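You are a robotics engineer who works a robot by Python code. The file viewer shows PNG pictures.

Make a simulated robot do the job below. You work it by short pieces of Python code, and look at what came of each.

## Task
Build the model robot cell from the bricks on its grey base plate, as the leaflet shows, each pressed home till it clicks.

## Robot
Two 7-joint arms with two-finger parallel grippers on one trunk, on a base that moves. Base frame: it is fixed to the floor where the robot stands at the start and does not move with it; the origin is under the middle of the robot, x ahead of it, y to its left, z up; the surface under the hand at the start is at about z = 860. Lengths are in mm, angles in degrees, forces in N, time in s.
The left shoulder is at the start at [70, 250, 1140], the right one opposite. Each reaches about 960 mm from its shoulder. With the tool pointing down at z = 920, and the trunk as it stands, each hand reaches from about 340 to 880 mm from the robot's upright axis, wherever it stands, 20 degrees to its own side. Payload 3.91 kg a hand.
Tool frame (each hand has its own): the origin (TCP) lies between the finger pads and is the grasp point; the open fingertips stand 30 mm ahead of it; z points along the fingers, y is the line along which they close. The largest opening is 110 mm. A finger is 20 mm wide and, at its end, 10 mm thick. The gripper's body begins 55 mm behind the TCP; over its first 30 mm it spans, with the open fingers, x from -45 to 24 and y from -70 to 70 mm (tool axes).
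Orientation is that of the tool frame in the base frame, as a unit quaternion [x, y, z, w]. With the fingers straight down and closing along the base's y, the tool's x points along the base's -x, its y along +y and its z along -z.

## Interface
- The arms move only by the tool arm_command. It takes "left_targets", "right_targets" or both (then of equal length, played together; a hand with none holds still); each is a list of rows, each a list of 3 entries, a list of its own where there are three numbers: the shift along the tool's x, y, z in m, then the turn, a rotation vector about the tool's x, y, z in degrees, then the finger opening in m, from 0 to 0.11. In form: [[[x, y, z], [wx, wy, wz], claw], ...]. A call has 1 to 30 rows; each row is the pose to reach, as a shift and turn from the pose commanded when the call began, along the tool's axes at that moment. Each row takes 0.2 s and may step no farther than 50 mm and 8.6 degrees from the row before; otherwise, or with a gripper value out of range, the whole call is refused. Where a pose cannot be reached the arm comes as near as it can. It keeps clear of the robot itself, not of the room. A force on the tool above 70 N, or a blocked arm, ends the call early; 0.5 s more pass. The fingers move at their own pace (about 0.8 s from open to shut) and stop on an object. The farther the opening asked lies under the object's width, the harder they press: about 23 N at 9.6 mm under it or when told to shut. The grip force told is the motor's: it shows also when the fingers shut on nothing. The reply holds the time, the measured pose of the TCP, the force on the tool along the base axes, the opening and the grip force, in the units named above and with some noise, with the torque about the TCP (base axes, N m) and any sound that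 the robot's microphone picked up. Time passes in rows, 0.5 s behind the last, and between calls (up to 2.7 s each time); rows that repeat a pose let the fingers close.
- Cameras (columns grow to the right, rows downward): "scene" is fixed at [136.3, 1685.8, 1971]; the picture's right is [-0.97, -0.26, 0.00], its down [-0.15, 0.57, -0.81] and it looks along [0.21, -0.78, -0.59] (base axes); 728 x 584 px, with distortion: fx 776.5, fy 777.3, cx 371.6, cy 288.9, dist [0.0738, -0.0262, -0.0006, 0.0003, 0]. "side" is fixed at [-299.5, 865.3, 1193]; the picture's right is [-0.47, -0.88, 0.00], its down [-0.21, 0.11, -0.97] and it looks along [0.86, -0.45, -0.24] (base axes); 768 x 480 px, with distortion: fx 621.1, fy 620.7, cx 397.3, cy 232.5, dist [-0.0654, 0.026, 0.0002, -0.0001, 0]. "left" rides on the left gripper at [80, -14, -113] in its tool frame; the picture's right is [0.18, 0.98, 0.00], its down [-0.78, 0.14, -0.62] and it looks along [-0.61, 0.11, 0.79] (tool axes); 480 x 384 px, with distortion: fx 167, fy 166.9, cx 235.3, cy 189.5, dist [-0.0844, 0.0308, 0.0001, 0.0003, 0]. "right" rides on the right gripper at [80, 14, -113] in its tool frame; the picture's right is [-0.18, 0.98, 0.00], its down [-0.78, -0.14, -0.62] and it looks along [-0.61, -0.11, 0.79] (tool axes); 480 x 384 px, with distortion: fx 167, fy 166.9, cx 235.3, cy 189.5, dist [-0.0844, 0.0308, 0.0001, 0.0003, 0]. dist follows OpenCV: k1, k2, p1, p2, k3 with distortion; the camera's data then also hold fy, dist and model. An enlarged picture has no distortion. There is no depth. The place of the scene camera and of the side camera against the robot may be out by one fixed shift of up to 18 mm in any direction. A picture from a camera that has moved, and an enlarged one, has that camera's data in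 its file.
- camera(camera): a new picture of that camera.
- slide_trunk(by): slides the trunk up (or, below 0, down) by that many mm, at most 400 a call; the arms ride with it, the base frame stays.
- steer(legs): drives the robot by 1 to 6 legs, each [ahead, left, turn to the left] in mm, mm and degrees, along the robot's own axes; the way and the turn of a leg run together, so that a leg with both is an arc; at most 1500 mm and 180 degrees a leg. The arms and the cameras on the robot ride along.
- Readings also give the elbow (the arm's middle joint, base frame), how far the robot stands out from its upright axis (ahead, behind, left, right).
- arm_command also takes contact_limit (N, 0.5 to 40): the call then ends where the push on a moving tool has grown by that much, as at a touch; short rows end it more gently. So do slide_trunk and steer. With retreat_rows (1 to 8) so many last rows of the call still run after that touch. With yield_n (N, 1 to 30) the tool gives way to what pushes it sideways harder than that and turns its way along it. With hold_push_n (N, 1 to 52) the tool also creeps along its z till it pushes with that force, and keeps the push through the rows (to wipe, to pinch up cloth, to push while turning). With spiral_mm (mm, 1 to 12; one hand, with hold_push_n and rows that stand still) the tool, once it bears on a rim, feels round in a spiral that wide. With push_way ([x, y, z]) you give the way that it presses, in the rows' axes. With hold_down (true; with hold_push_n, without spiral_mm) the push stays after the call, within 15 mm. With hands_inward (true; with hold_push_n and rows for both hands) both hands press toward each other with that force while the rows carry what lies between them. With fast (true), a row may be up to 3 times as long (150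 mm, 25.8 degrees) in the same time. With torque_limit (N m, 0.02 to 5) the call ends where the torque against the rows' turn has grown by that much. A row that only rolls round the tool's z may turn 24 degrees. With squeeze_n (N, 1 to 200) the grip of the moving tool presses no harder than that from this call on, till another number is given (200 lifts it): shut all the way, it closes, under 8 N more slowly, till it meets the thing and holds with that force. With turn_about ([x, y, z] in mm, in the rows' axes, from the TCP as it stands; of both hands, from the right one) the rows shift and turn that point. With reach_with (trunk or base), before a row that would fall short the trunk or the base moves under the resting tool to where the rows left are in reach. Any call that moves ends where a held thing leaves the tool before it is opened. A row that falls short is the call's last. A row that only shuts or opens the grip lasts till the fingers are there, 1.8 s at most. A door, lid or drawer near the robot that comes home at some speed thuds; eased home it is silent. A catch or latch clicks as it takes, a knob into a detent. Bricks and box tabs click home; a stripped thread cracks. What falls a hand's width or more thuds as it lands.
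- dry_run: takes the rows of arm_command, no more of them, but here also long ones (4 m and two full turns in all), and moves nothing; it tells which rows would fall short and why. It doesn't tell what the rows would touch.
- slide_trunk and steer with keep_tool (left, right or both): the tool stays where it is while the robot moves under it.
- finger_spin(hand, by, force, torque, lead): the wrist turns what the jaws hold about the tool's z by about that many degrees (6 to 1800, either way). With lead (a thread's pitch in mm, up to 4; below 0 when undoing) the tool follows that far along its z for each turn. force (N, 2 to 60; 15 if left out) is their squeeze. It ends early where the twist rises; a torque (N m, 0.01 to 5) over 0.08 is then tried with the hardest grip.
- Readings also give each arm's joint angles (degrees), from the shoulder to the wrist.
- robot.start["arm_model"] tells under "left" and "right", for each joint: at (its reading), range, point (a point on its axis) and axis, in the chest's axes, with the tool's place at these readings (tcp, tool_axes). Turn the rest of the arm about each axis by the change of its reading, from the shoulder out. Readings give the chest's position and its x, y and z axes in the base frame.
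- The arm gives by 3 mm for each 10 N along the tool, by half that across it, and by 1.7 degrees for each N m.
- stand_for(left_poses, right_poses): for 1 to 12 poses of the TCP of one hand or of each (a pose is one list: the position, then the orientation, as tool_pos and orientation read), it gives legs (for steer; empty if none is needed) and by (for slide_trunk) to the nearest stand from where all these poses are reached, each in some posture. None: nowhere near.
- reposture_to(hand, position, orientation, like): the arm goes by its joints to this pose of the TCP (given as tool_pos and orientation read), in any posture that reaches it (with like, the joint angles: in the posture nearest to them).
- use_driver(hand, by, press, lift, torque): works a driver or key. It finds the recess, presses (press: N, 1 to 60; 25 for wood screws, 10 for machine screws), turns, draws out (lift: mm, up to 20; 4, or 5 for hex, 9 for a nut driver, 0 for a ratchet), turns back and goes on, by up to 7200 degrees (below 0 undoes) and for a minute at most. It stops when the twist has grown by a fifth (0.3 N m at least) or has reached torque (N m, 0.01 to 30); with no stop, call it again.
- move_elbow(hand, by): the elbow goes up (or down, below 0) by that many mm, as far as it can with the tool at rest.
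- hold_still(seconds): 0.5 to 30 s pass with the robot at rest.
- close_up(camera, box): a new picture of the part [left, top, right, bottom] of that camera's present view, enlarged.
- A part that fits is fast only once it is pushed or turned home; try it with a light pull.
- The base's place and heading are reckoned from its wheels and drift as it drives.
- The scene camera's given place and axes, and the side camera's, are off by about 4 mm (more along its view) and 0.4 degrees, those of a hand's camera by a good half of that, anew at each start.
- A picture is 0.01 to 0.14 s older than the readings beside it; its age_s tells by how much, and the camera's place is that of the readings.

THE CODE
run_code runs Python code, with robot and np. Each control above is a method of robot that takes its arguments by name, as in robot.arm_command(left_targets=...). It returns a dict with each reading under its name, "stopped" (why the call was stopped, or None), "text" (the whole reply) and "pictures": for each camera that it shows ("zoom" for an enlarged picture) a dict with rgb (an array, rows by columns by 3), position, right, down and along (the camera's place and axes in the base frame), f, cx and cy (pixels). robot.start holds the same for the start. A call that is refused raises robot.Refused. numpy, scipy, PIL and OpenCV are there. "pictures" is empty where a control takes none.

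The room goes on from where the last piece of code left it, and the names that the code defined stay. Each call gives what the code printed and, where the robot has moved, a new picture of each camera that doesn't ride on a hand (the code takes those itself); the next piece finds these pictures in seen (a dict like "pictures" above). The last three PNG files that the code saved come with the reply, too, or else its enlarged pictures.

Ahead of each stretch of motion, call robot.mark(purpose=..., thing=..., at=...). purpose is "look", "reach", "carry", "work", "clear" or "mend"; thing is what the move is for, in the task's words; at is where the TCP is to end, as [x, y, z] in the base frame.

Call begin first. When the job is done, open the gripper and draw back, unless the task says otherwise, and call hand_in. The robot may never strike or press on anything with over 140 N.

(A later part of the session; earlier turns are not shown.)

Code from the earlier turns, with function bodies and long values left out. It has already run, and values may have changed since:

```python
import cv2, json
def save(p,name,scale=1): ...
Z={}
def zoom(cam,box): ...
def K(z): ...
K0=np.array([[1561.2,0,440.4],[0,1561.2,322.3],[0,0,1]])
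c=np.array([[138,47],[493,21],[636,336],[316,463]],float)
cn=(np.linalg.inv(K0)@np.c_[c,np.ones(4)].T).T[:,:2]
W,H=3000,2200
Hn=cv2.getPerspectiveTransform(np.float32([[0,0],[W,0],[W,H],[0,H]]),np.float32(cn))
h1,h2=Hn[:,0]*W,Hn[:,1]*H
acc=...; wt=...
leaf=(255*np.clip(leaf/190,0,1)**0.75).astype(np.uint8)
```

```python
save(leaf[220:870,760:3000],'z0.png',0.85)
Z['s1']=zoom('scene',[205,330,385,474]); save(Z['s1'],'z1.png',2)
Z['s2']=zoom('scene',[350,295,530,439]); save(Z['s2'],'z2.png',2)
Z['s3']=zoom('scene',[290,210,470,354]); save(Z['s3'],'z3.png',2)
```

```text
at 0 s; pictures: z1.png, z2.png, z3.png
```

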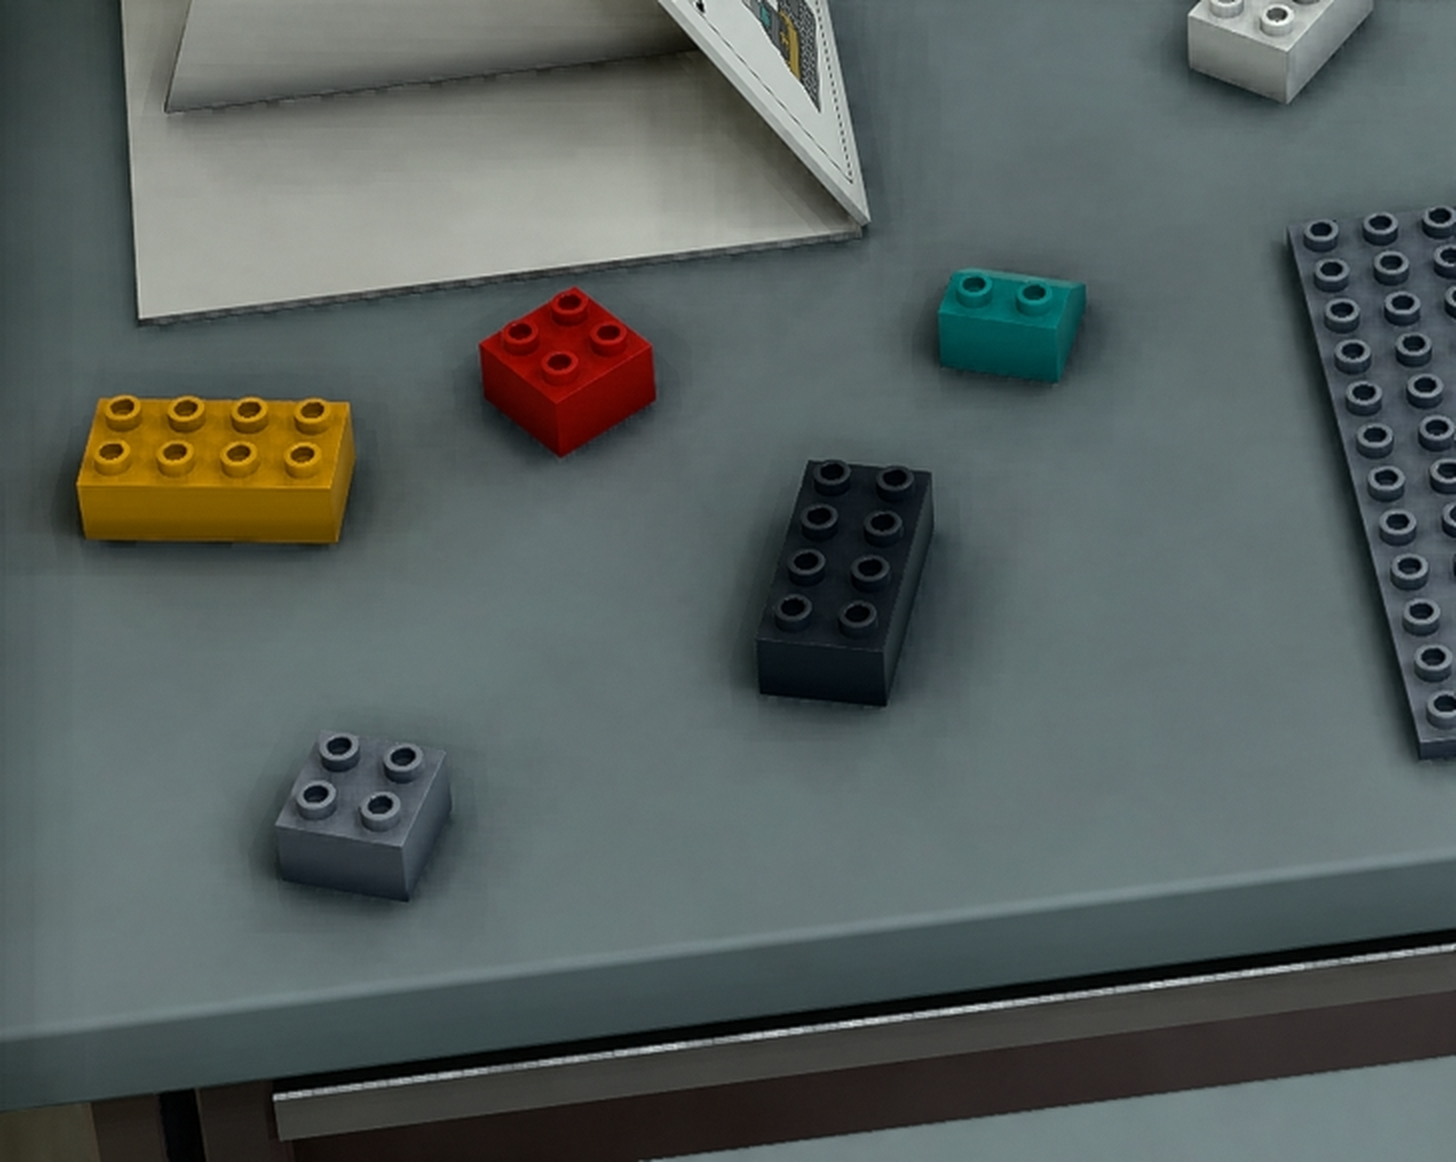

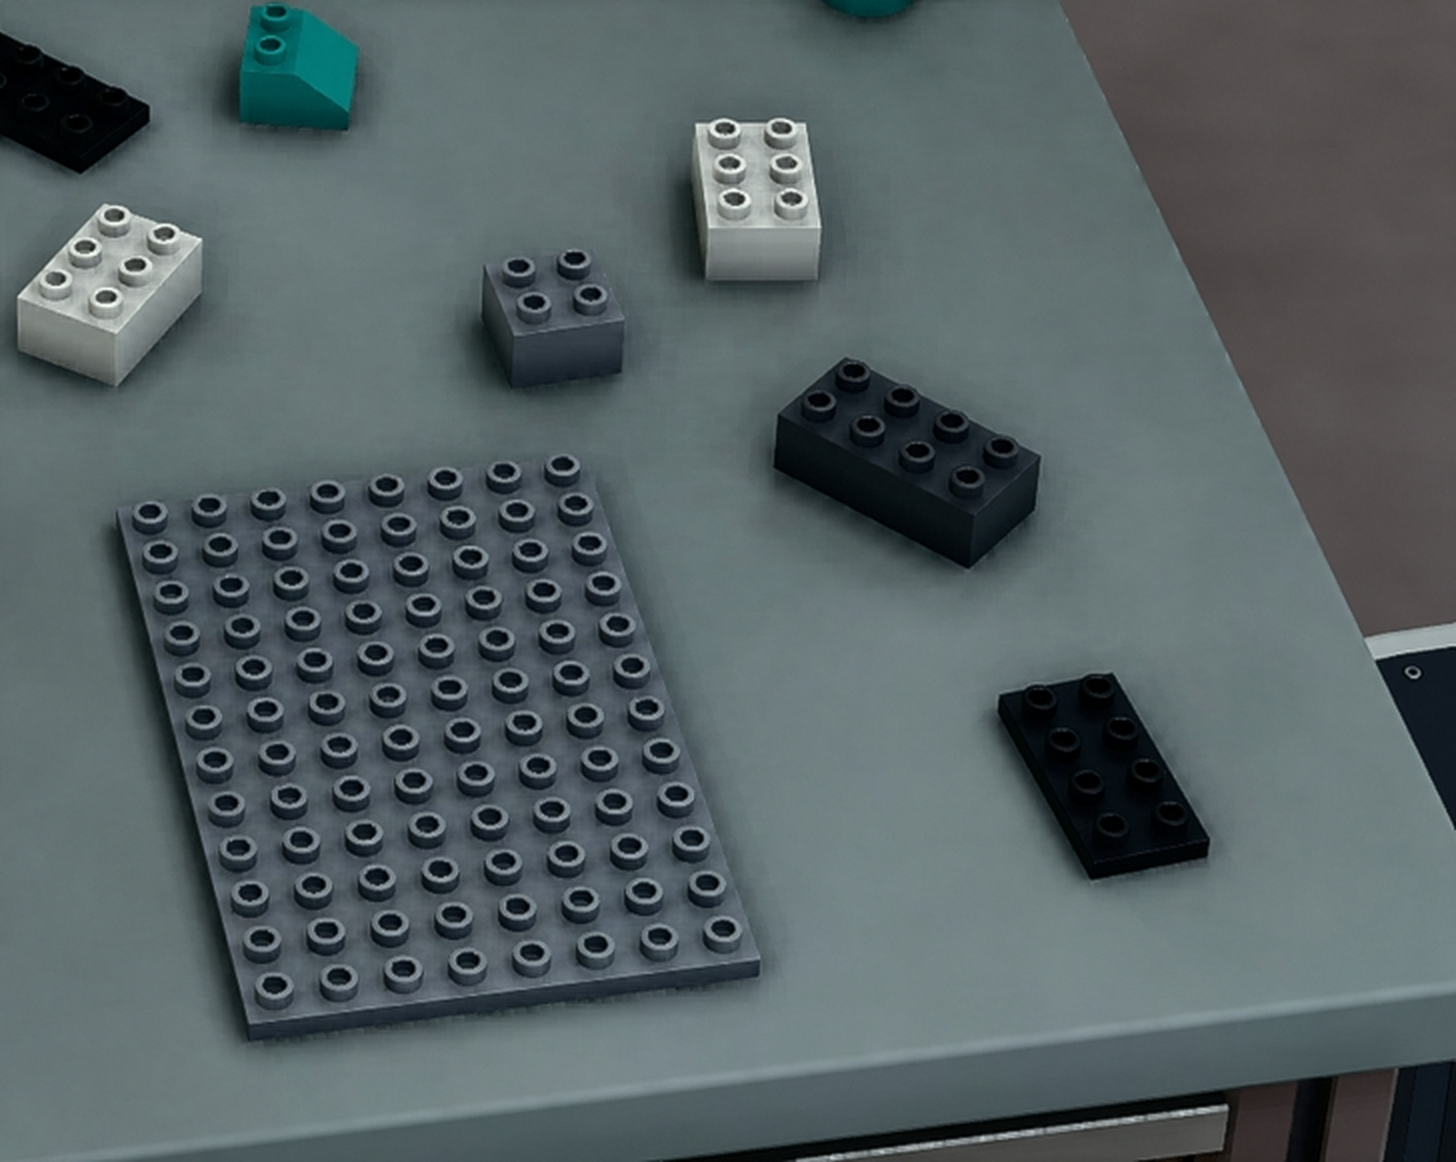

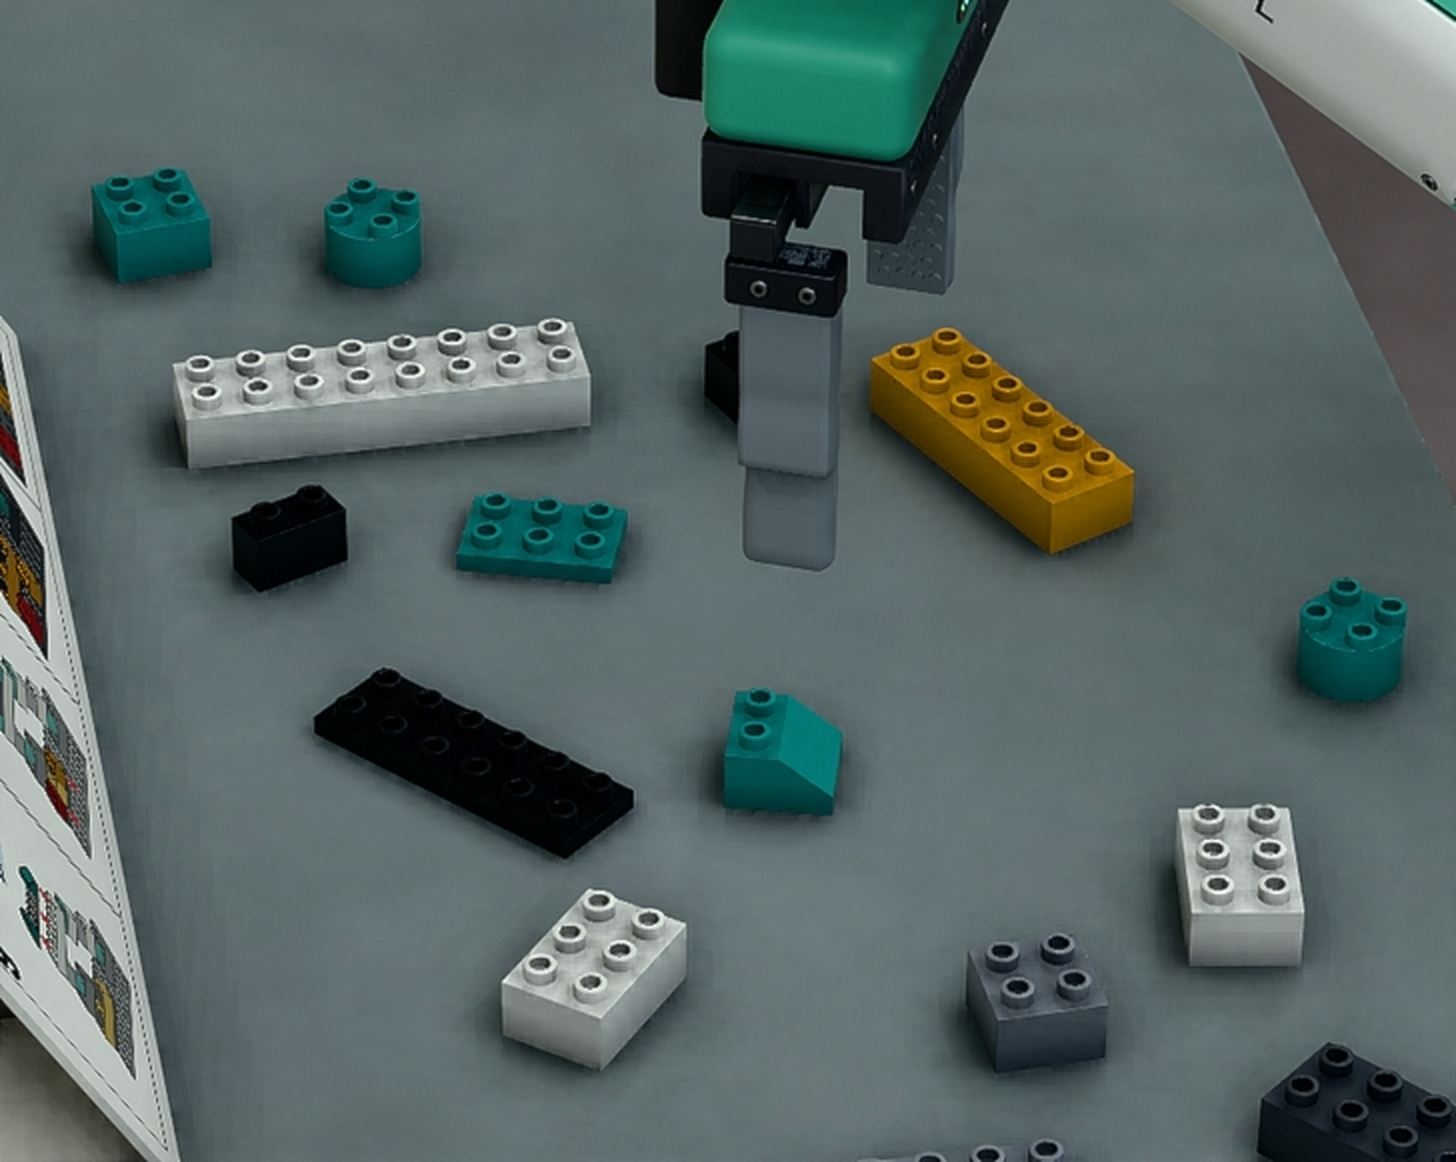

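```python
from scipy.spatial.transform import Rotation as Rot
def camR(p): 
    R=np.array([p['right'],p['down'],p['along']],float)
    u,s,vt=np.linalg.svd(R); return u@vt
def proj(p,X):
    X=np.asarray(X,float); sh=X.shape[:-1]
    Y=(X.reshape(-1,3)-p['position'])@camR(p).T
    x=Y[:,0]/Y[:,2]; y=Y[:,1]/Y[:,2]
    if 'dist' in p and p['dist'] is not None:
        k1,k2,p1,p2,k3=p['dist']; r2=x*x+y*y; g=1+k1*r2+k2*r2*r2+k3*r2**3
        x,y=x*g+2*p1*x*y+p2*(r2+2*x*x), y*g+p1*(r2+2*y*y)+2*p2*x*y
    uv=np.c_[p['f']*x+p['cx'],p.get('fy',p['f'])*y+p['cy']]
    uv[Y[:,2]<=0]=-1e4
    return uv.reshape(sh+(2,))
def ray(p,uv):
    uv=np.asarray(uv,float).reshape(-1,1,2)
    d=np.array(p['dist']) if 'dist' in p else np.zeros(5)
    n=cv2.undistortPointsIter(uv,K(p),d,None,None,(3,100,1e-10)).reshape(-1,2)
    return np.c_[n,np.ones(len(n))]@camR(p)
def onz(p,uv,z):
    d=ray(p,uv); t=(z-p['position'][2])/d[:,2]
    return p['position']+d*t[:,None]
def ortho(p,x0,x1,y0,y1,z,s=1.0):
    # picture: up = +x, left = +y
    xs=np.arange(x1,x0,-1/s); ys=np.arange(y1,y0,-1/s)
    X=np.stack([*np.meshgrid(xs,ys,indexing='ij'),np.full((len(xs),len(ys)),z)],-1)
    uv=proj(p,X).astype(np.float32)
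    return cv2.remap(p['rgb'],uv[...,0],uv[...,1],cv2.INTER_CUBIC)
P0={c:robot.camera(camera=c)['pictures'][c] for c in ('scene','side','left','right')}
ims=[]
for c in P0:
    o=ortho(P0[c],100,1000,-300,750,865,0.9).copy()
    for x in range(100,1001,100):
        cv2.line(o,(0,int((1000-x)*.9)),(10,int((1000-x)*.9)),(255,0,0),1); cv2.putText(o,str(x),(12,int((1000-x)*.9)+4),0,0.4,(255,0,0))
    for y in range(-300,751,100):
        cv2.line(o,(int((750-y)*.9),0),(int((750-y)*.9),10),(255,0,0),1); cv2.putText(o,str(y),(int((750-y)*.9)-10,22),0,0.4,(255,0,0))
    ims.append(o)
save(np.vstack([np.hstack(ims[:2]),np.hstack(ims[2:])]),'z1.png')
z=zoom('scene',[190,130,370,274]); save(z,'z2.png',1.5)
```

```text
at 0 s; pictures: z1.png, z2.png
```

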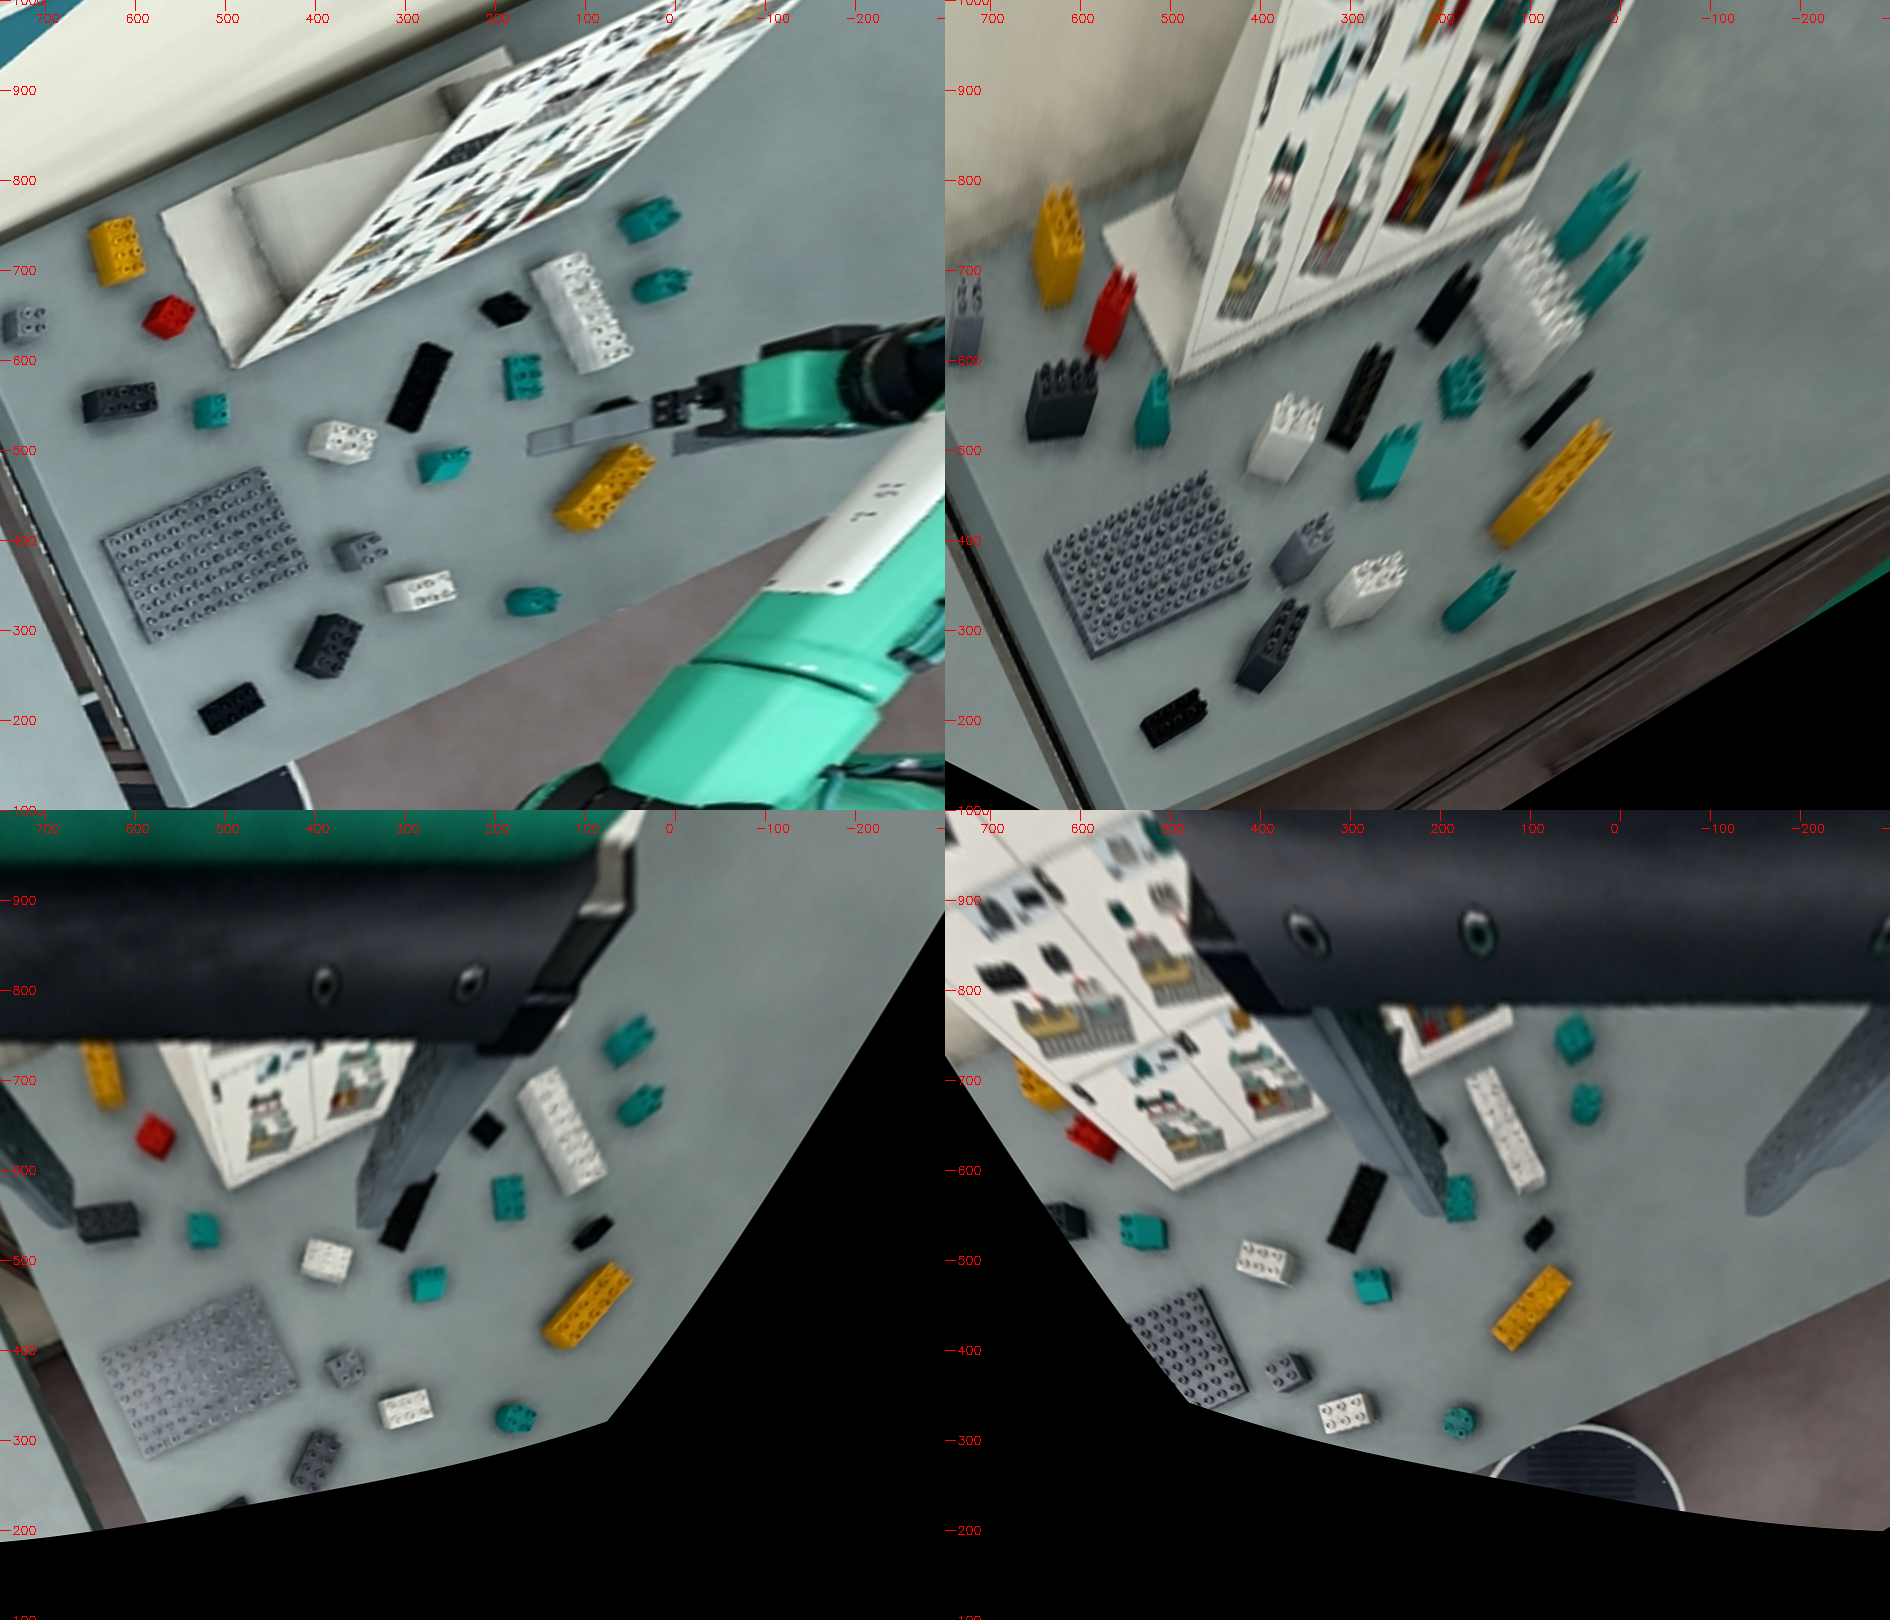

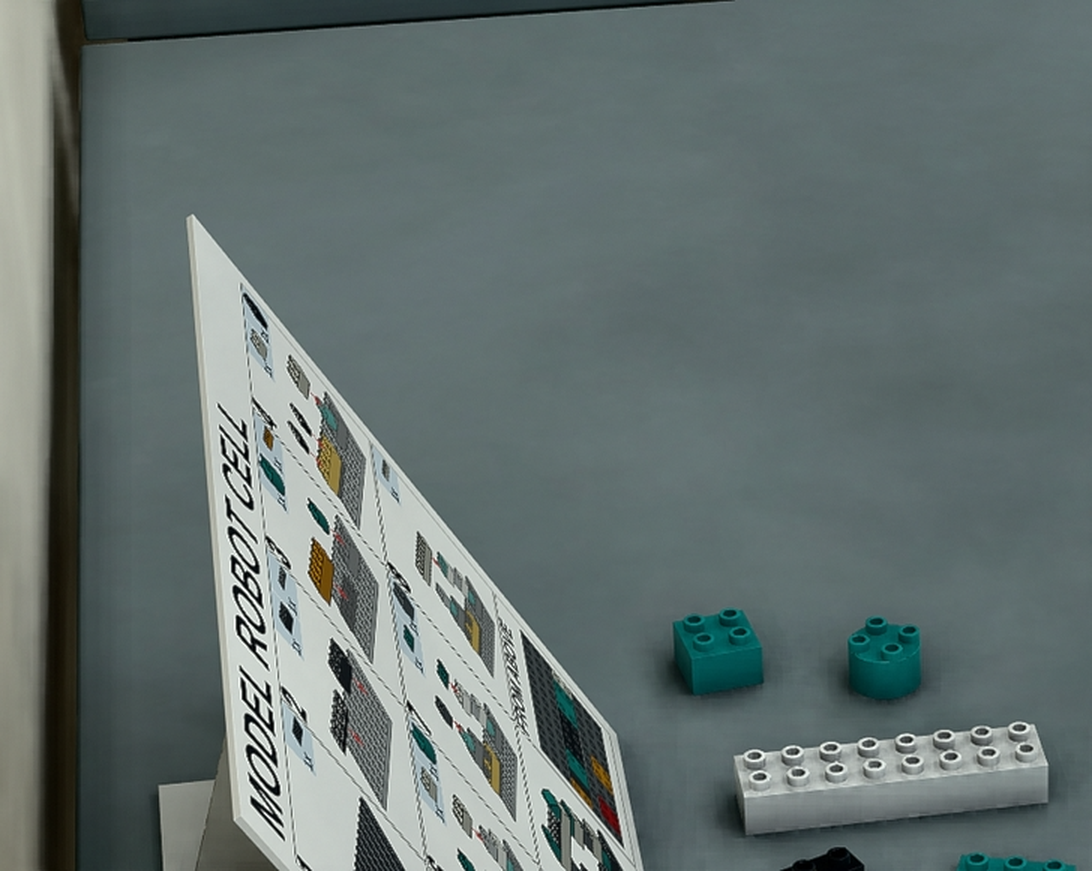

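```python
Z['p1']=zoom('side',[290,295,474,410]); save(Z['p1'],'z1.png',2)
Z['p2']=zoom('side',[440,290,568,370]); save(Z['p2'],'z2.png',2)
Z['p3']=zoom('left',[200,45,310,133]); save(Z['p3'],'z3.png',2.5)
for k in ('p1','p2','p3'): print(Z[k]['rgb'].shape,{a:b for a,b in Z[k].items() if a!='rgb'})
```

```text
(480, 768, 3) {'position': array([-299.5,  865.3, 1193. ]), 'right': array([-0.4681, -0.8837,  0.    ]), 'down': array([-0.2106,  0.1116, -0.9712]), 'along': array([ 0.8582, -0.4546, -0.2384]), 'f': 2563.1, 'cx': 447.7, 'cy': -258.2, 'age_s': 0.093}
(480, 768, 3) {'position': array([-299.5,  865.3, 1193. ]), 'right': array([-0.4681, -0.8837,  0.    ]), 'down': array([-0.2106,  0.1116, -0.9712]), 'along': array([ 0.8582, -0.4546, -0.2384]), 'f': 3676.4, 'cx': -251.7, 'cy': -340.7, 'age_s': 0.093}
(384, 480, 3) {'position': array([ 322.8,  472.1, 1281.2]), 'right': array([-0.1803,  0.9836, -0.001 ]), 'down': array([0.7763, 0.1429, 0.614 ]), 'along': array([ 0.6041,  0.1099, -0.7893]), 'f': 668.8, 'cx': 156.3, 'cy': 612.9, 'age_s': 0.04}
at 0 s; pictures: z1.png, z2.png, z3.png
```

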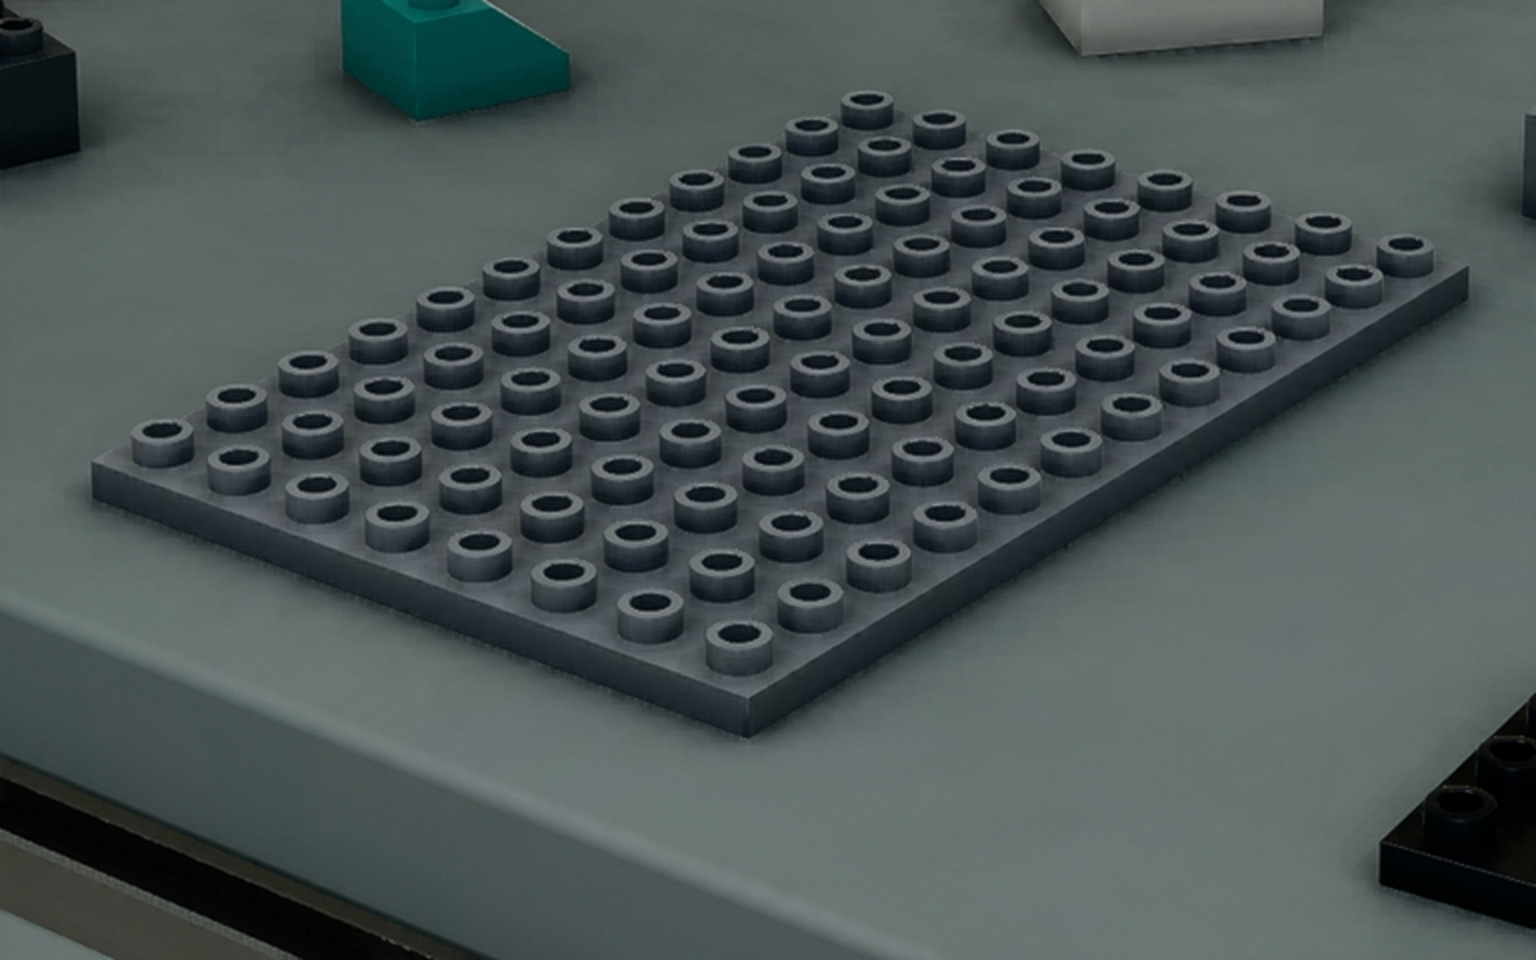

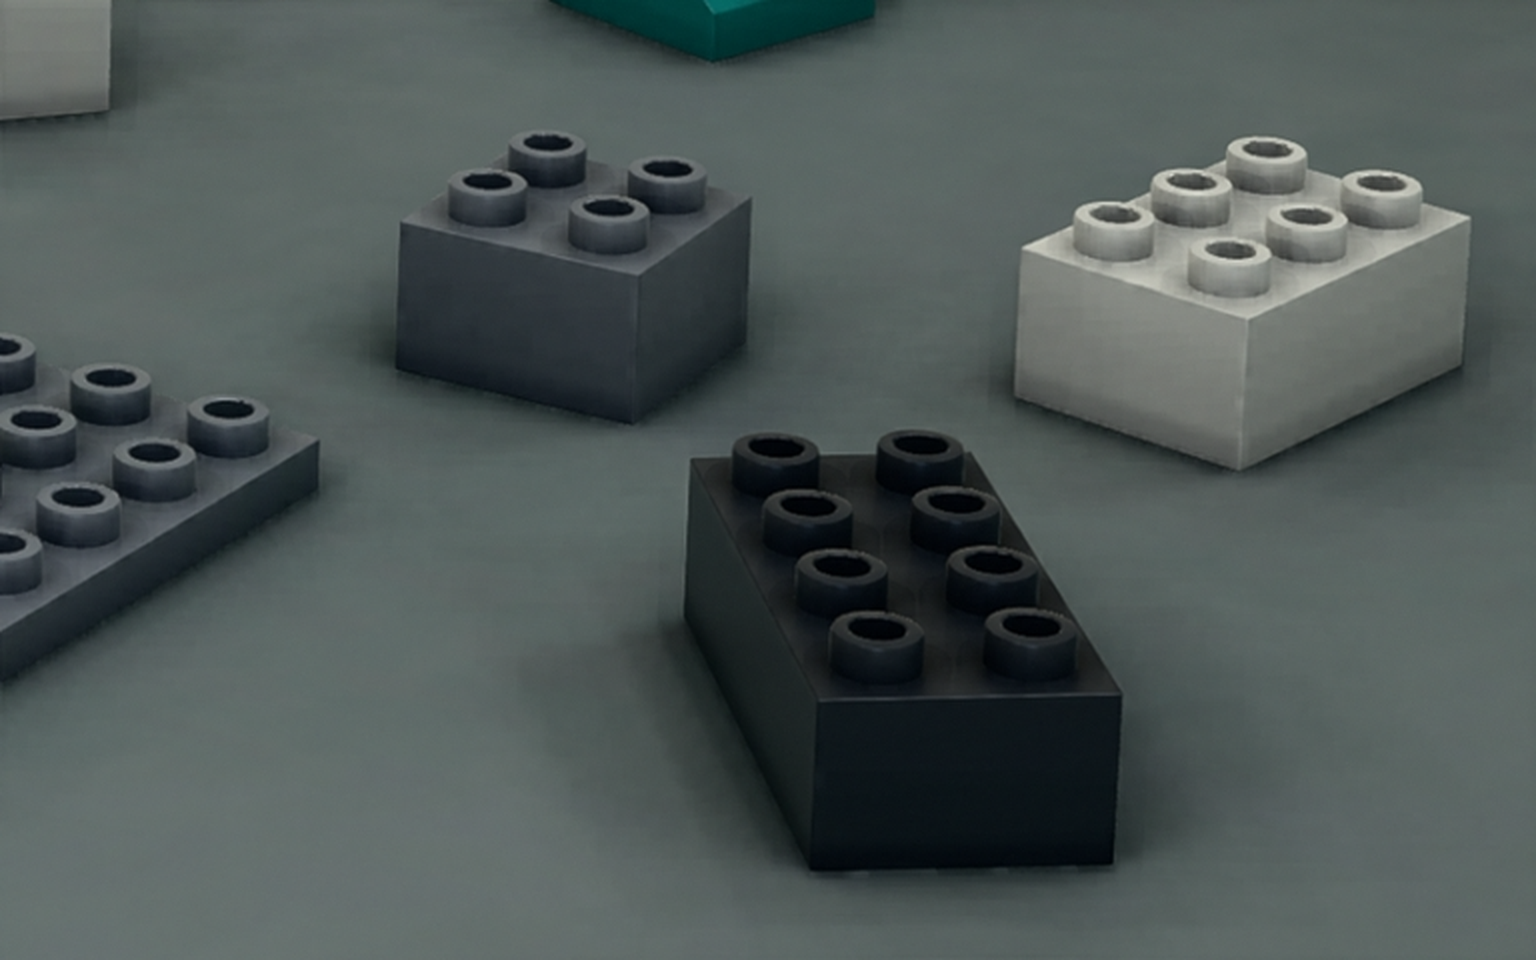

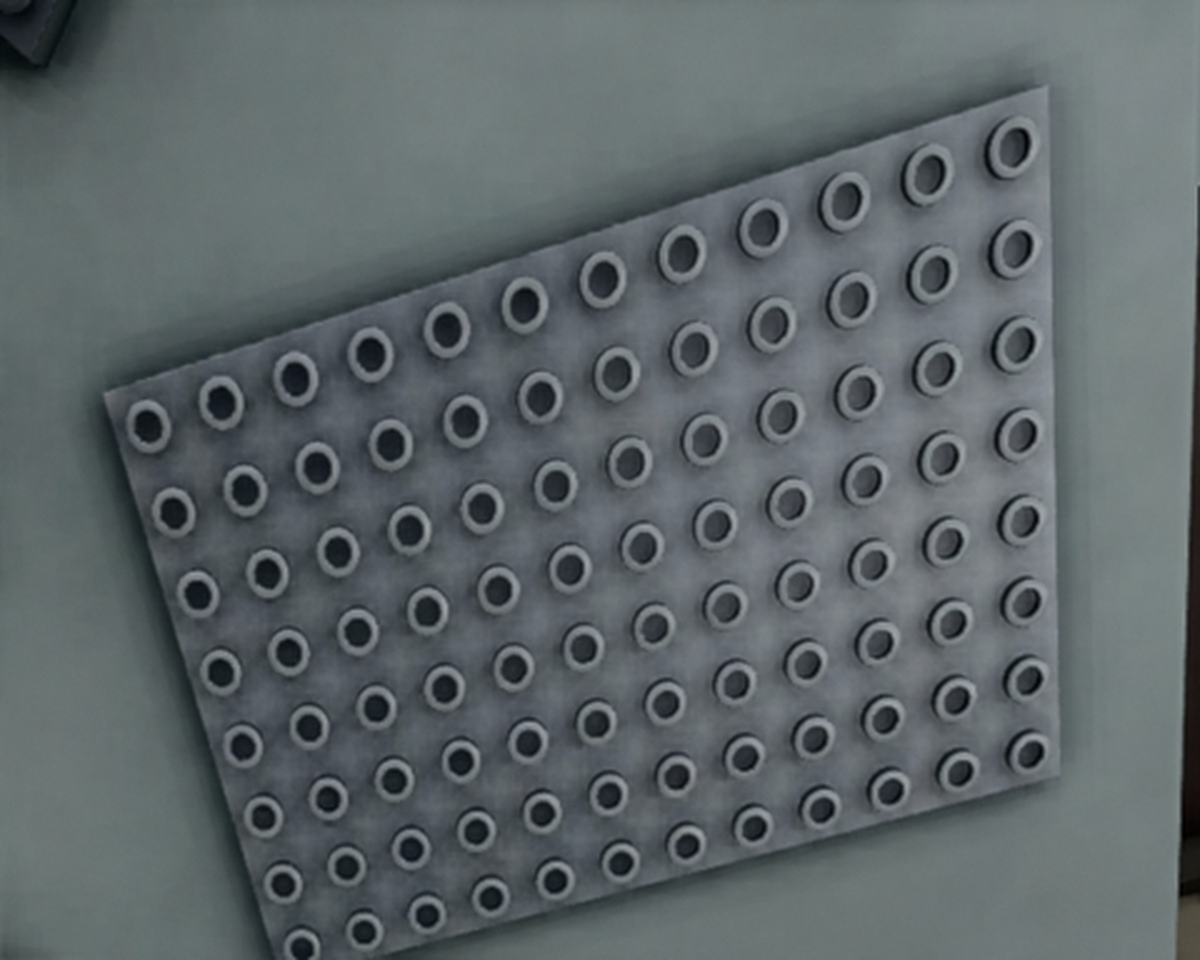

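```python
lib=r'''
import numpy as np, cv2
from PIL import Image
from scipy.spatial.transform import Rotation as Rot
from scipy.optimize import least_squares
from scipy.ndimage import map_coordinates, gaussian_filter
DIM=dict(P=16.0,ro=4.7,ri=2.8,sh=4.5,HB=19.2,HP=6.4,gap=0.1,lip=5.0)
def Tm(R=None,t=(0,0,0)):
    T=np.eye(4)
    if R is not None: T[:3,:3]=R
    T[:3,3]=t; return T
def Tz(x,y,z,yaw): return Tm(Rot.from_euler('z',yaw,degrees=True).as_matrix(),(x,y,z))
def T6(v): return Tm(Rot.from_rotvec(v[3:6],degrees=True).as_matrix(),v[:3])
def v6(T): return np.r_[T[:3,3],Rot.from_matrix(T[:3,:3]).as_rotvec(degrees=True)]
def ap(T,X): return np.asarray(X,float)@T[:3,:3].T+T[:3,3]
def yawof(T): return np.degrees(np.arctan2(T[1,0],T[0,0]))
inv=np.linalg.inv
def camT(p):
    R=np.array([p['right'],p['down'],p['along']],float).T
    u,s,vt=np.linalg.svd(R); return Tm(u@vt,p['position'])
def pc(p,Y):
    return np.c_[p['f']*Y[:,0]/Y[:,2]+p['cx'],p['f']*Y[:,1]/Y[:,2]+p['cy']]
def bdims(m,D=None):
    D=D or DIM
    return m['nx']*D['P']/2-D['gap'], m['ny']*D['P']/2-D['gap'], (D['HP'] if m['k']=='plate' else D['HB'])
def studs(m,D=None):
    D=D or DIM
    S=[((i-(m['nx']-1)/2)*D['P'],(j-(m['ny']-1)/2)*D['P']) for i in range(m['nx']) for j in range(m['ny'])]
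    if m['k']=='slope': S=[s for s in S if s[0]<0]
    return np.array(S)
def edges(m,eye,D=None,n=1.5,ns=16,Dn=None):
    """points, tangents, class (0 body top,1 vertical,2 bottom,3 stud outer,4 stud inner,5 stud sides); slope falls toward +x"""
    D=D or DIM; a,b,h=bdims(m,D); P=[];Tn=[];C=[]
    a0,b0,h0=bdims(m,Dn or DIM)
    def seg(p,q,c,L):
        p=np.array(p,float);q=np.array(q,float);k=max(2,int(L/n))
        t=(np.linspace(0,1,k+2)[1:-1])[:,None]
        P.append(p+(q-p)*t);Tn.append(np.tile((q-p)/np.linalg.norm(q-p),(k,1)));C.append(np.full(k,c))
    def circ(x,y,z,r,k,c):
        t=(np.arange(k)+.5)*2*np.pi/k
        P.append(np.c_[x+r*np.cos(t),y+r*np.sin(t),np.full(k,z)]);Tn.append(np.c_[-np.sin(t),np.cos(t),0*t]);C.append(np.full(k,c))
    def sil(x,y,r,z0,z1,c,L):
        e=np.array(eye[:2])-(x,y);d=np.linalg.norm(e);al=np.arctan2(e[1],e[0]);be=np.arccos(min(r/max(d,1e-6),1))
        for s in(-1,1):
            q=(x+r*np.cos(al+s*be),y+r*np.sin(al+s*be)); seg((*q,z0),(*q,z1),c,L)
    if m['k']=='round':
        circ(0,0,h,a,60,0);circ(0,0,0,a,60,2);sil(0,0,a,0,h,1,h0)
    elif m['k']=='slope':
        l=D['lip']
        for s in(-1,1):
            seg((-a,s*b,h),(0,s*b,h),0,a0);seg((0,s*b,h),(a,s*b,l),0,a0*1.3);seg((a,s*b,l),(a,s*b,0),1,5);seg((-a,s*b,0),(-a,s*b,h),1,h0);seg((-a,s*b,0),(a,s*b,0),2,2*a0)
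        for x,z,c in((-a,h,0),(0,h,0),(a,l,0),(a,0,2),(-a,0,2)): seg((x,-b,z),(x,b,z),c,2*b0)
    else:
        for s in(-1,1):
            for z,c in((h,0),(0,2)):
                seg((-a,s*b,z),(a,s*b,z),c,2*a0);seg((s*a,-b,z),(s*a,b,z),c,2*b0)
            for s2 in(-1,1): seg((s*a,s2*b,0),(s*a,s2*b,h),1,h0)
    for x,y in studs(m,D):
        circ(x,y,h+D['sh'],D['ro'],ns,3);circ(x,y,h+D['sh'],D['ri'],ns*3//4,4);sil(x,y,D['ro'],h+.5,h+D['sh'],5,3)
    return np.vstack(P),np.vstack(Tn),np.concatenate(C)
def hit_planes(o,X,N,d):
    V=X-o; t0=np.zeros(len(X));t1=np.ones(len(X))
    for nn,dd in zip(N,d):
        den=V@nn; num=dd-o@nn
        with np.errstate(divide='ignore',invalid='ignore'): t=num/den
        t1=np.where(den>0,np.minimum(t1,t),t1);t0=np.where(den<0,np.maximum(t0,t),t0)
        if num<0: t1=np.where(den==0,-1,t1)
    return t0<t1
def hit_box(o,X,lo,hi):
    return hit_planes(o,X,np.vstack([np.eye(3),-np.eye(3)]),np.r_[hi,-np.array(lo)])
def hit_cyl(o,X,x,y,r,z0,z1):
    V=X-o;ox,oy=o[0]-x,o[1]-y
    A=V[:,0]**2+V[:,1]**2+1e-12;B=ox*V[:,0]+oy*V[:,1];Cc=ox*ox+oy*oy-r*r
    ds=B*B-A*Cc;ok=ds>0;s=np.sqrt(np.maximum(ds,0))
    ta=(z0-o[2])/(V[:,2]+1e-12);tb=(z1-o[2])/(V[:,2]+1e-12)
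    t0=np.maximum(np.maximum((-B-s)/A,np.minimum(ta,tb)),0);t1=np.minimum(np.minimum((-B+s)/A,np.maximum(ta,tb)),1)
    return ok&(t0<t1)
def occl(m,o,X,e=0.15):
    """o, X in the frame of m"""
    if m['k']=='box': return hit_box(o,X,m['lo'],m['hi'])
    D=DIM;a,b,h=bdims(m)
    near=hit_box(o,X,(-a-1,-b-1,-1),(a+1,b+1,h+D['sh']+1))
    if not near.any(): return near
    if m['k']=='round': r=hit_cyl(o,X,0,0,a-e,e,h-e)
    else:
        N=np.vstack([np.eye(3),-np.eye(3)]);d=np.array([a-e,b-e,h-e,a-e,b-e,-e])
        if m['k']=='slope':
            nn=np.array([h-D['lip'],0,a]);nn/=np.linalg.norm(nn);N=np.vstack([N,nn]);d=np.r_[d,nn[2]*h-e]
        r=hit_planes(o,X,N,d)
    Xn=X[near];rr=r[near]
    for x,y in studs(m): rr|=hit_cyl(o,Xn,x,y,D['ro']-e,h-1,h+D['sh']-e)
    r[near]=rr
    return r
def prep(p,sig=1.0):
    if '_g' not in p:
        im=(p['rgb'].astype(np.float32)/255+0.01)**0.6*255
        im=cv2.GaussianBlur(im,(0,0),sig)
        p['_g']=(cv2.Sobel(im,cv2.CV_32F,1,0,ksize=3)/8,cv2.Sobel(im,cv2.CV_32F,0,1,ksize=3)/8)
    return p['_g']
def visible(p,Tc,m,T,others=(),cls=None):
    """Tc: camera pose, T: brick pose, others: [(m,T)], all in one frame"""
    eye=ap(inv(T),Tc[:3,3]);X,Tn,C=edges(m,eye)
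    ok=~occl(m,eye,X)
    Xw=ap(T,X)
    for m2,T2 in others:
        Ti=inv(T2); ok&=~occl(m2,ap(Ti,Tc[:3,3]),ap(Ti,Xw))
    M=inv(Tc)@T;Y=ap(M,X);uv=pc(p,Y);Hh,Ww=p['rgb'].shape[:2]
    ok&=(Y[:,2]>5)&(uv[:,0]>4)&(uv[:,0]<Ww-5)&(uv[:,1]>4)&(uv[:,1]<Hh-5)
    if cls is not None: ok&=np.isin(C,cls)
    t=pc(p,ap(M,X+Tn*0.1))-uv;t/=np.linalg.norm(t,axis=1,keepdims=True)+1e-12
    return X,C,ok,uv,np.c_[-t[:,1],t[:,0]],p['f']/np.maximum(Y[:,2],1)
def match(p,Tc,m,T,rng,others=(),cls=None,thr=1.2):
    """rng in mm; returns dict of matches"""
    X,C,ok,uv,nr,sc=visible(p,Tc,m,T,others,cls)
    idx=np.nonzero(ok)[0]
    if len(idx)==0: return None
    uv,nr,sc=uv[idx],nr[idx],sc[idx]
    gx,gy=prep(p);R=max(rng*np.median(sc),1.5);s=np.arange(-np.ceil(R)-.5,np.ceil(R)+.51,0.5)
    Q=(uv[:,None,:]+nr[:,None,:]*s[None,:,None]).astype(np.float32)
    GX=cv2.remap(gx,Q[...,0],Q[...,1],cv2.INTER_LINEAR);GY=cv2.remap(gy,Q[...,0],Q[...,1],cv2.INTER_LINEAR)
    gn=np.linalg.norm(GX*nr[:,None,0:1]+GY*nr[:,None,1:2],axis=2)/1.73
    gt=np.linalg.norm(-GX*nr[:,None,1:2]+GY*nr[:,None,0:1],axis=2)/1.73
    pk=np.zeros_like(gn,bool);pk[:,1:-1]=(gn[:,1:-1]>=gn[:,:-2])&(gn[:,1:-1]>gn[:,2:])
    score=np.where(pk&(gn>1.5*gt)&(gn>thr),np.sqrt(gn)*np.exp(-(s/R)**2*1.0),0)
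    j=score.argmax(1);i=np.arange(len(j));good=score[i,j]>0;j=np.clip(j,1,len(s)-2)
    a,b,c=gn[i,j-1],gn[i,j],gn[i,j+1];off=s[j]+0.5*np.clip(0.5*(a-c)/(a-2*b+c-1e-9),-1,1)
    w=np.sqrt(np.clip(b/6,0,1))
    return dict(idx=idx[good],X=X[idx][good],C=C[idx][good],uv=(uv+nr*off[:,None])[good],n=nr[good],w=w[good],sc=sc[good],nvis=len(idx))
def resid(p,M,mt,X=None):
    return ((pc(p,ap(M,mt['X'] if X is None else X))-mt['uv'])*mt['n']).sum(1)*mt['w']
def escore(p,Tc,m,T,dTs,others=(),cls=None,cap=8):
    X,C,ok,uv,nr,sc=visible(p,Tc,m,T,others,cls);X=X[ok];nr=nr[ok];gx,gy=prep(p);out=[]
    Q=np.array([pc(p,ap(inv(Tc)@T2,X)) for T2 in dTs]).astype(np.float32)
    GX=cv2.remap(gx,Q[...,0],Q[...,1],cv2.INTER_LINEAR);GY=cv2.remap(gy,Q[...,0],Q[...,1],cv2.INTER_LINEAR)
    gn=np.linalg.norm(GX*nr[None,:,0:1]+GY*nr[None,:,1:2],axis=2)/1.73
    return np.minimum(gn,cap).mean(1)
def coarse(p,Tc,m,T,r=6,st=0.75,yaws=(0,),others=(),cls=None):
    best=(-1,None);g=np.arange(-r,r+1e-6,st)
    for y in yaws:
        T0=T@Tz(0,0,0,y);Ts=[T0@Tm(None,(a,b,0)) for a in g for b in g]
        s=escore(p,Tc,m,T0,Ts,others,cls);k=s.argmax()
        if s[k]>best[0]: best=(s[k],Ts[k])
    return best[1],best[0]
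def fit(views,m,T,free=(0,1,5),rngs=(1.5,1.0,0.6,0.5),others=(),cls=None,prior=None):
    """views: [(p,Tc)]; refines T (local 6-vector)"""
    free=list(free);T0=T.copy()
    for rg in rngs:
        ms=[(p,inv(Tc),match(p,Tc,m,T,rg,others,cls)) for p,Tc in views];ms=[q for q in ms if q[2] is not None and len(q[2]['X'])>3]
        def mk(x):
            v=np.zeros(6);v[free]=x;return T@T6(v)
        def f(x):
            T2=mk(x);r=np.concatenate([resid(p,Ci@T2,mt) for p,Ci,mt in ms])
            r=np.sign(r)*np.sqrt(np.log1p((r/0.7)**2))*0.7
            if prior is not None: r=np.r_[r,v6(inv(T0)@T2)/np.array(prior)]
            return r
        s=least_squares(f,np.zeros(len(free)),x_scale=1.0,diff_step=None);T=mk(s.x)
    n=sum(len(q[2]['X']) for q in ms);nv=sum(q[2]['nvis'] for q in ms)
    return T,dict(rms=round(float(np.sqrt(np.mean(s.fun**2))),2),n=n,nvis=nv)
def draw(p,Tc,objs,others=(),scale=2,img=None,col=(255,0,0)):
    if img is None: img=cv2.resize((255*(p['rgb']/255.)**0.6).astype(np.uint8),None,fx=scale,fy=scale,interpolation=cv2.INTER_CUBIC)
    for k,(m,T) in enumerate(objs):
        X,C,ok,uv,nr,sc=visible(p,Tc,m,T,list(others)+[o for j,o in enumerate(objs) if j!=k])
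        for u in uv[ok]: cv2.circle(img,(int(round(((u[0]+.5)*scale-.5)*8)),int(round(((u[1]+.5)*scale-.5)*8))),8,col,-1,cv2.LINE_AA,3)
    return img
'''
open('blib.py','w').write(lib); exec(lib)
BASE=dict(k='plate',nx=12,ny=8)
z=Z['p1']
# stud top centres: corners
pts=np.array([[162,429],[740,633],[1405,243],[867,99]])/2-0.25
Wp=onz(z,pts,860+10.9);print(Wp,[np.linalg.norm(Wp[i]-Wp[(i+1)%4]) for i in range(4)])
z=Z['p3']
pts=np.array([[1012,146],[1027,751],[301,946],[149,425]])/2.5-0.3
Wp=onz(z,pts,860+10.9);print(Wp,[np.linalg.norm(Wp[i]-Wp[(i+1)%4]) for i in range(4)])
```

```text
[[384.54894989 627.98358394 870.9       ]
 [283.37348307 580.85820012 870.9       ]
 [358.39076876 422.08498684 870.9       ]
 [458.93385697 469.34384704 870.9       ]] [np.float64(111.61217176781493), np.float64(175.60332116923863), np.float64(111.09596056251438), np.float64(175.21324300182167)]
[[289.07578791 584.66941215 870.9       ]
 [388.52369504 630.95727907 870.9       ]
 [462.16860021 474.75496178 870.9       ]
 [362.52936347 428.37951173 870.9       ]] [np.float64(109.6925378307768), np.float64(172.69260547418378), np.float64(109.90295658244862), np.float64(172.69036087239843)]
at 0 s; pictures: none, as the robot has not moved
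```

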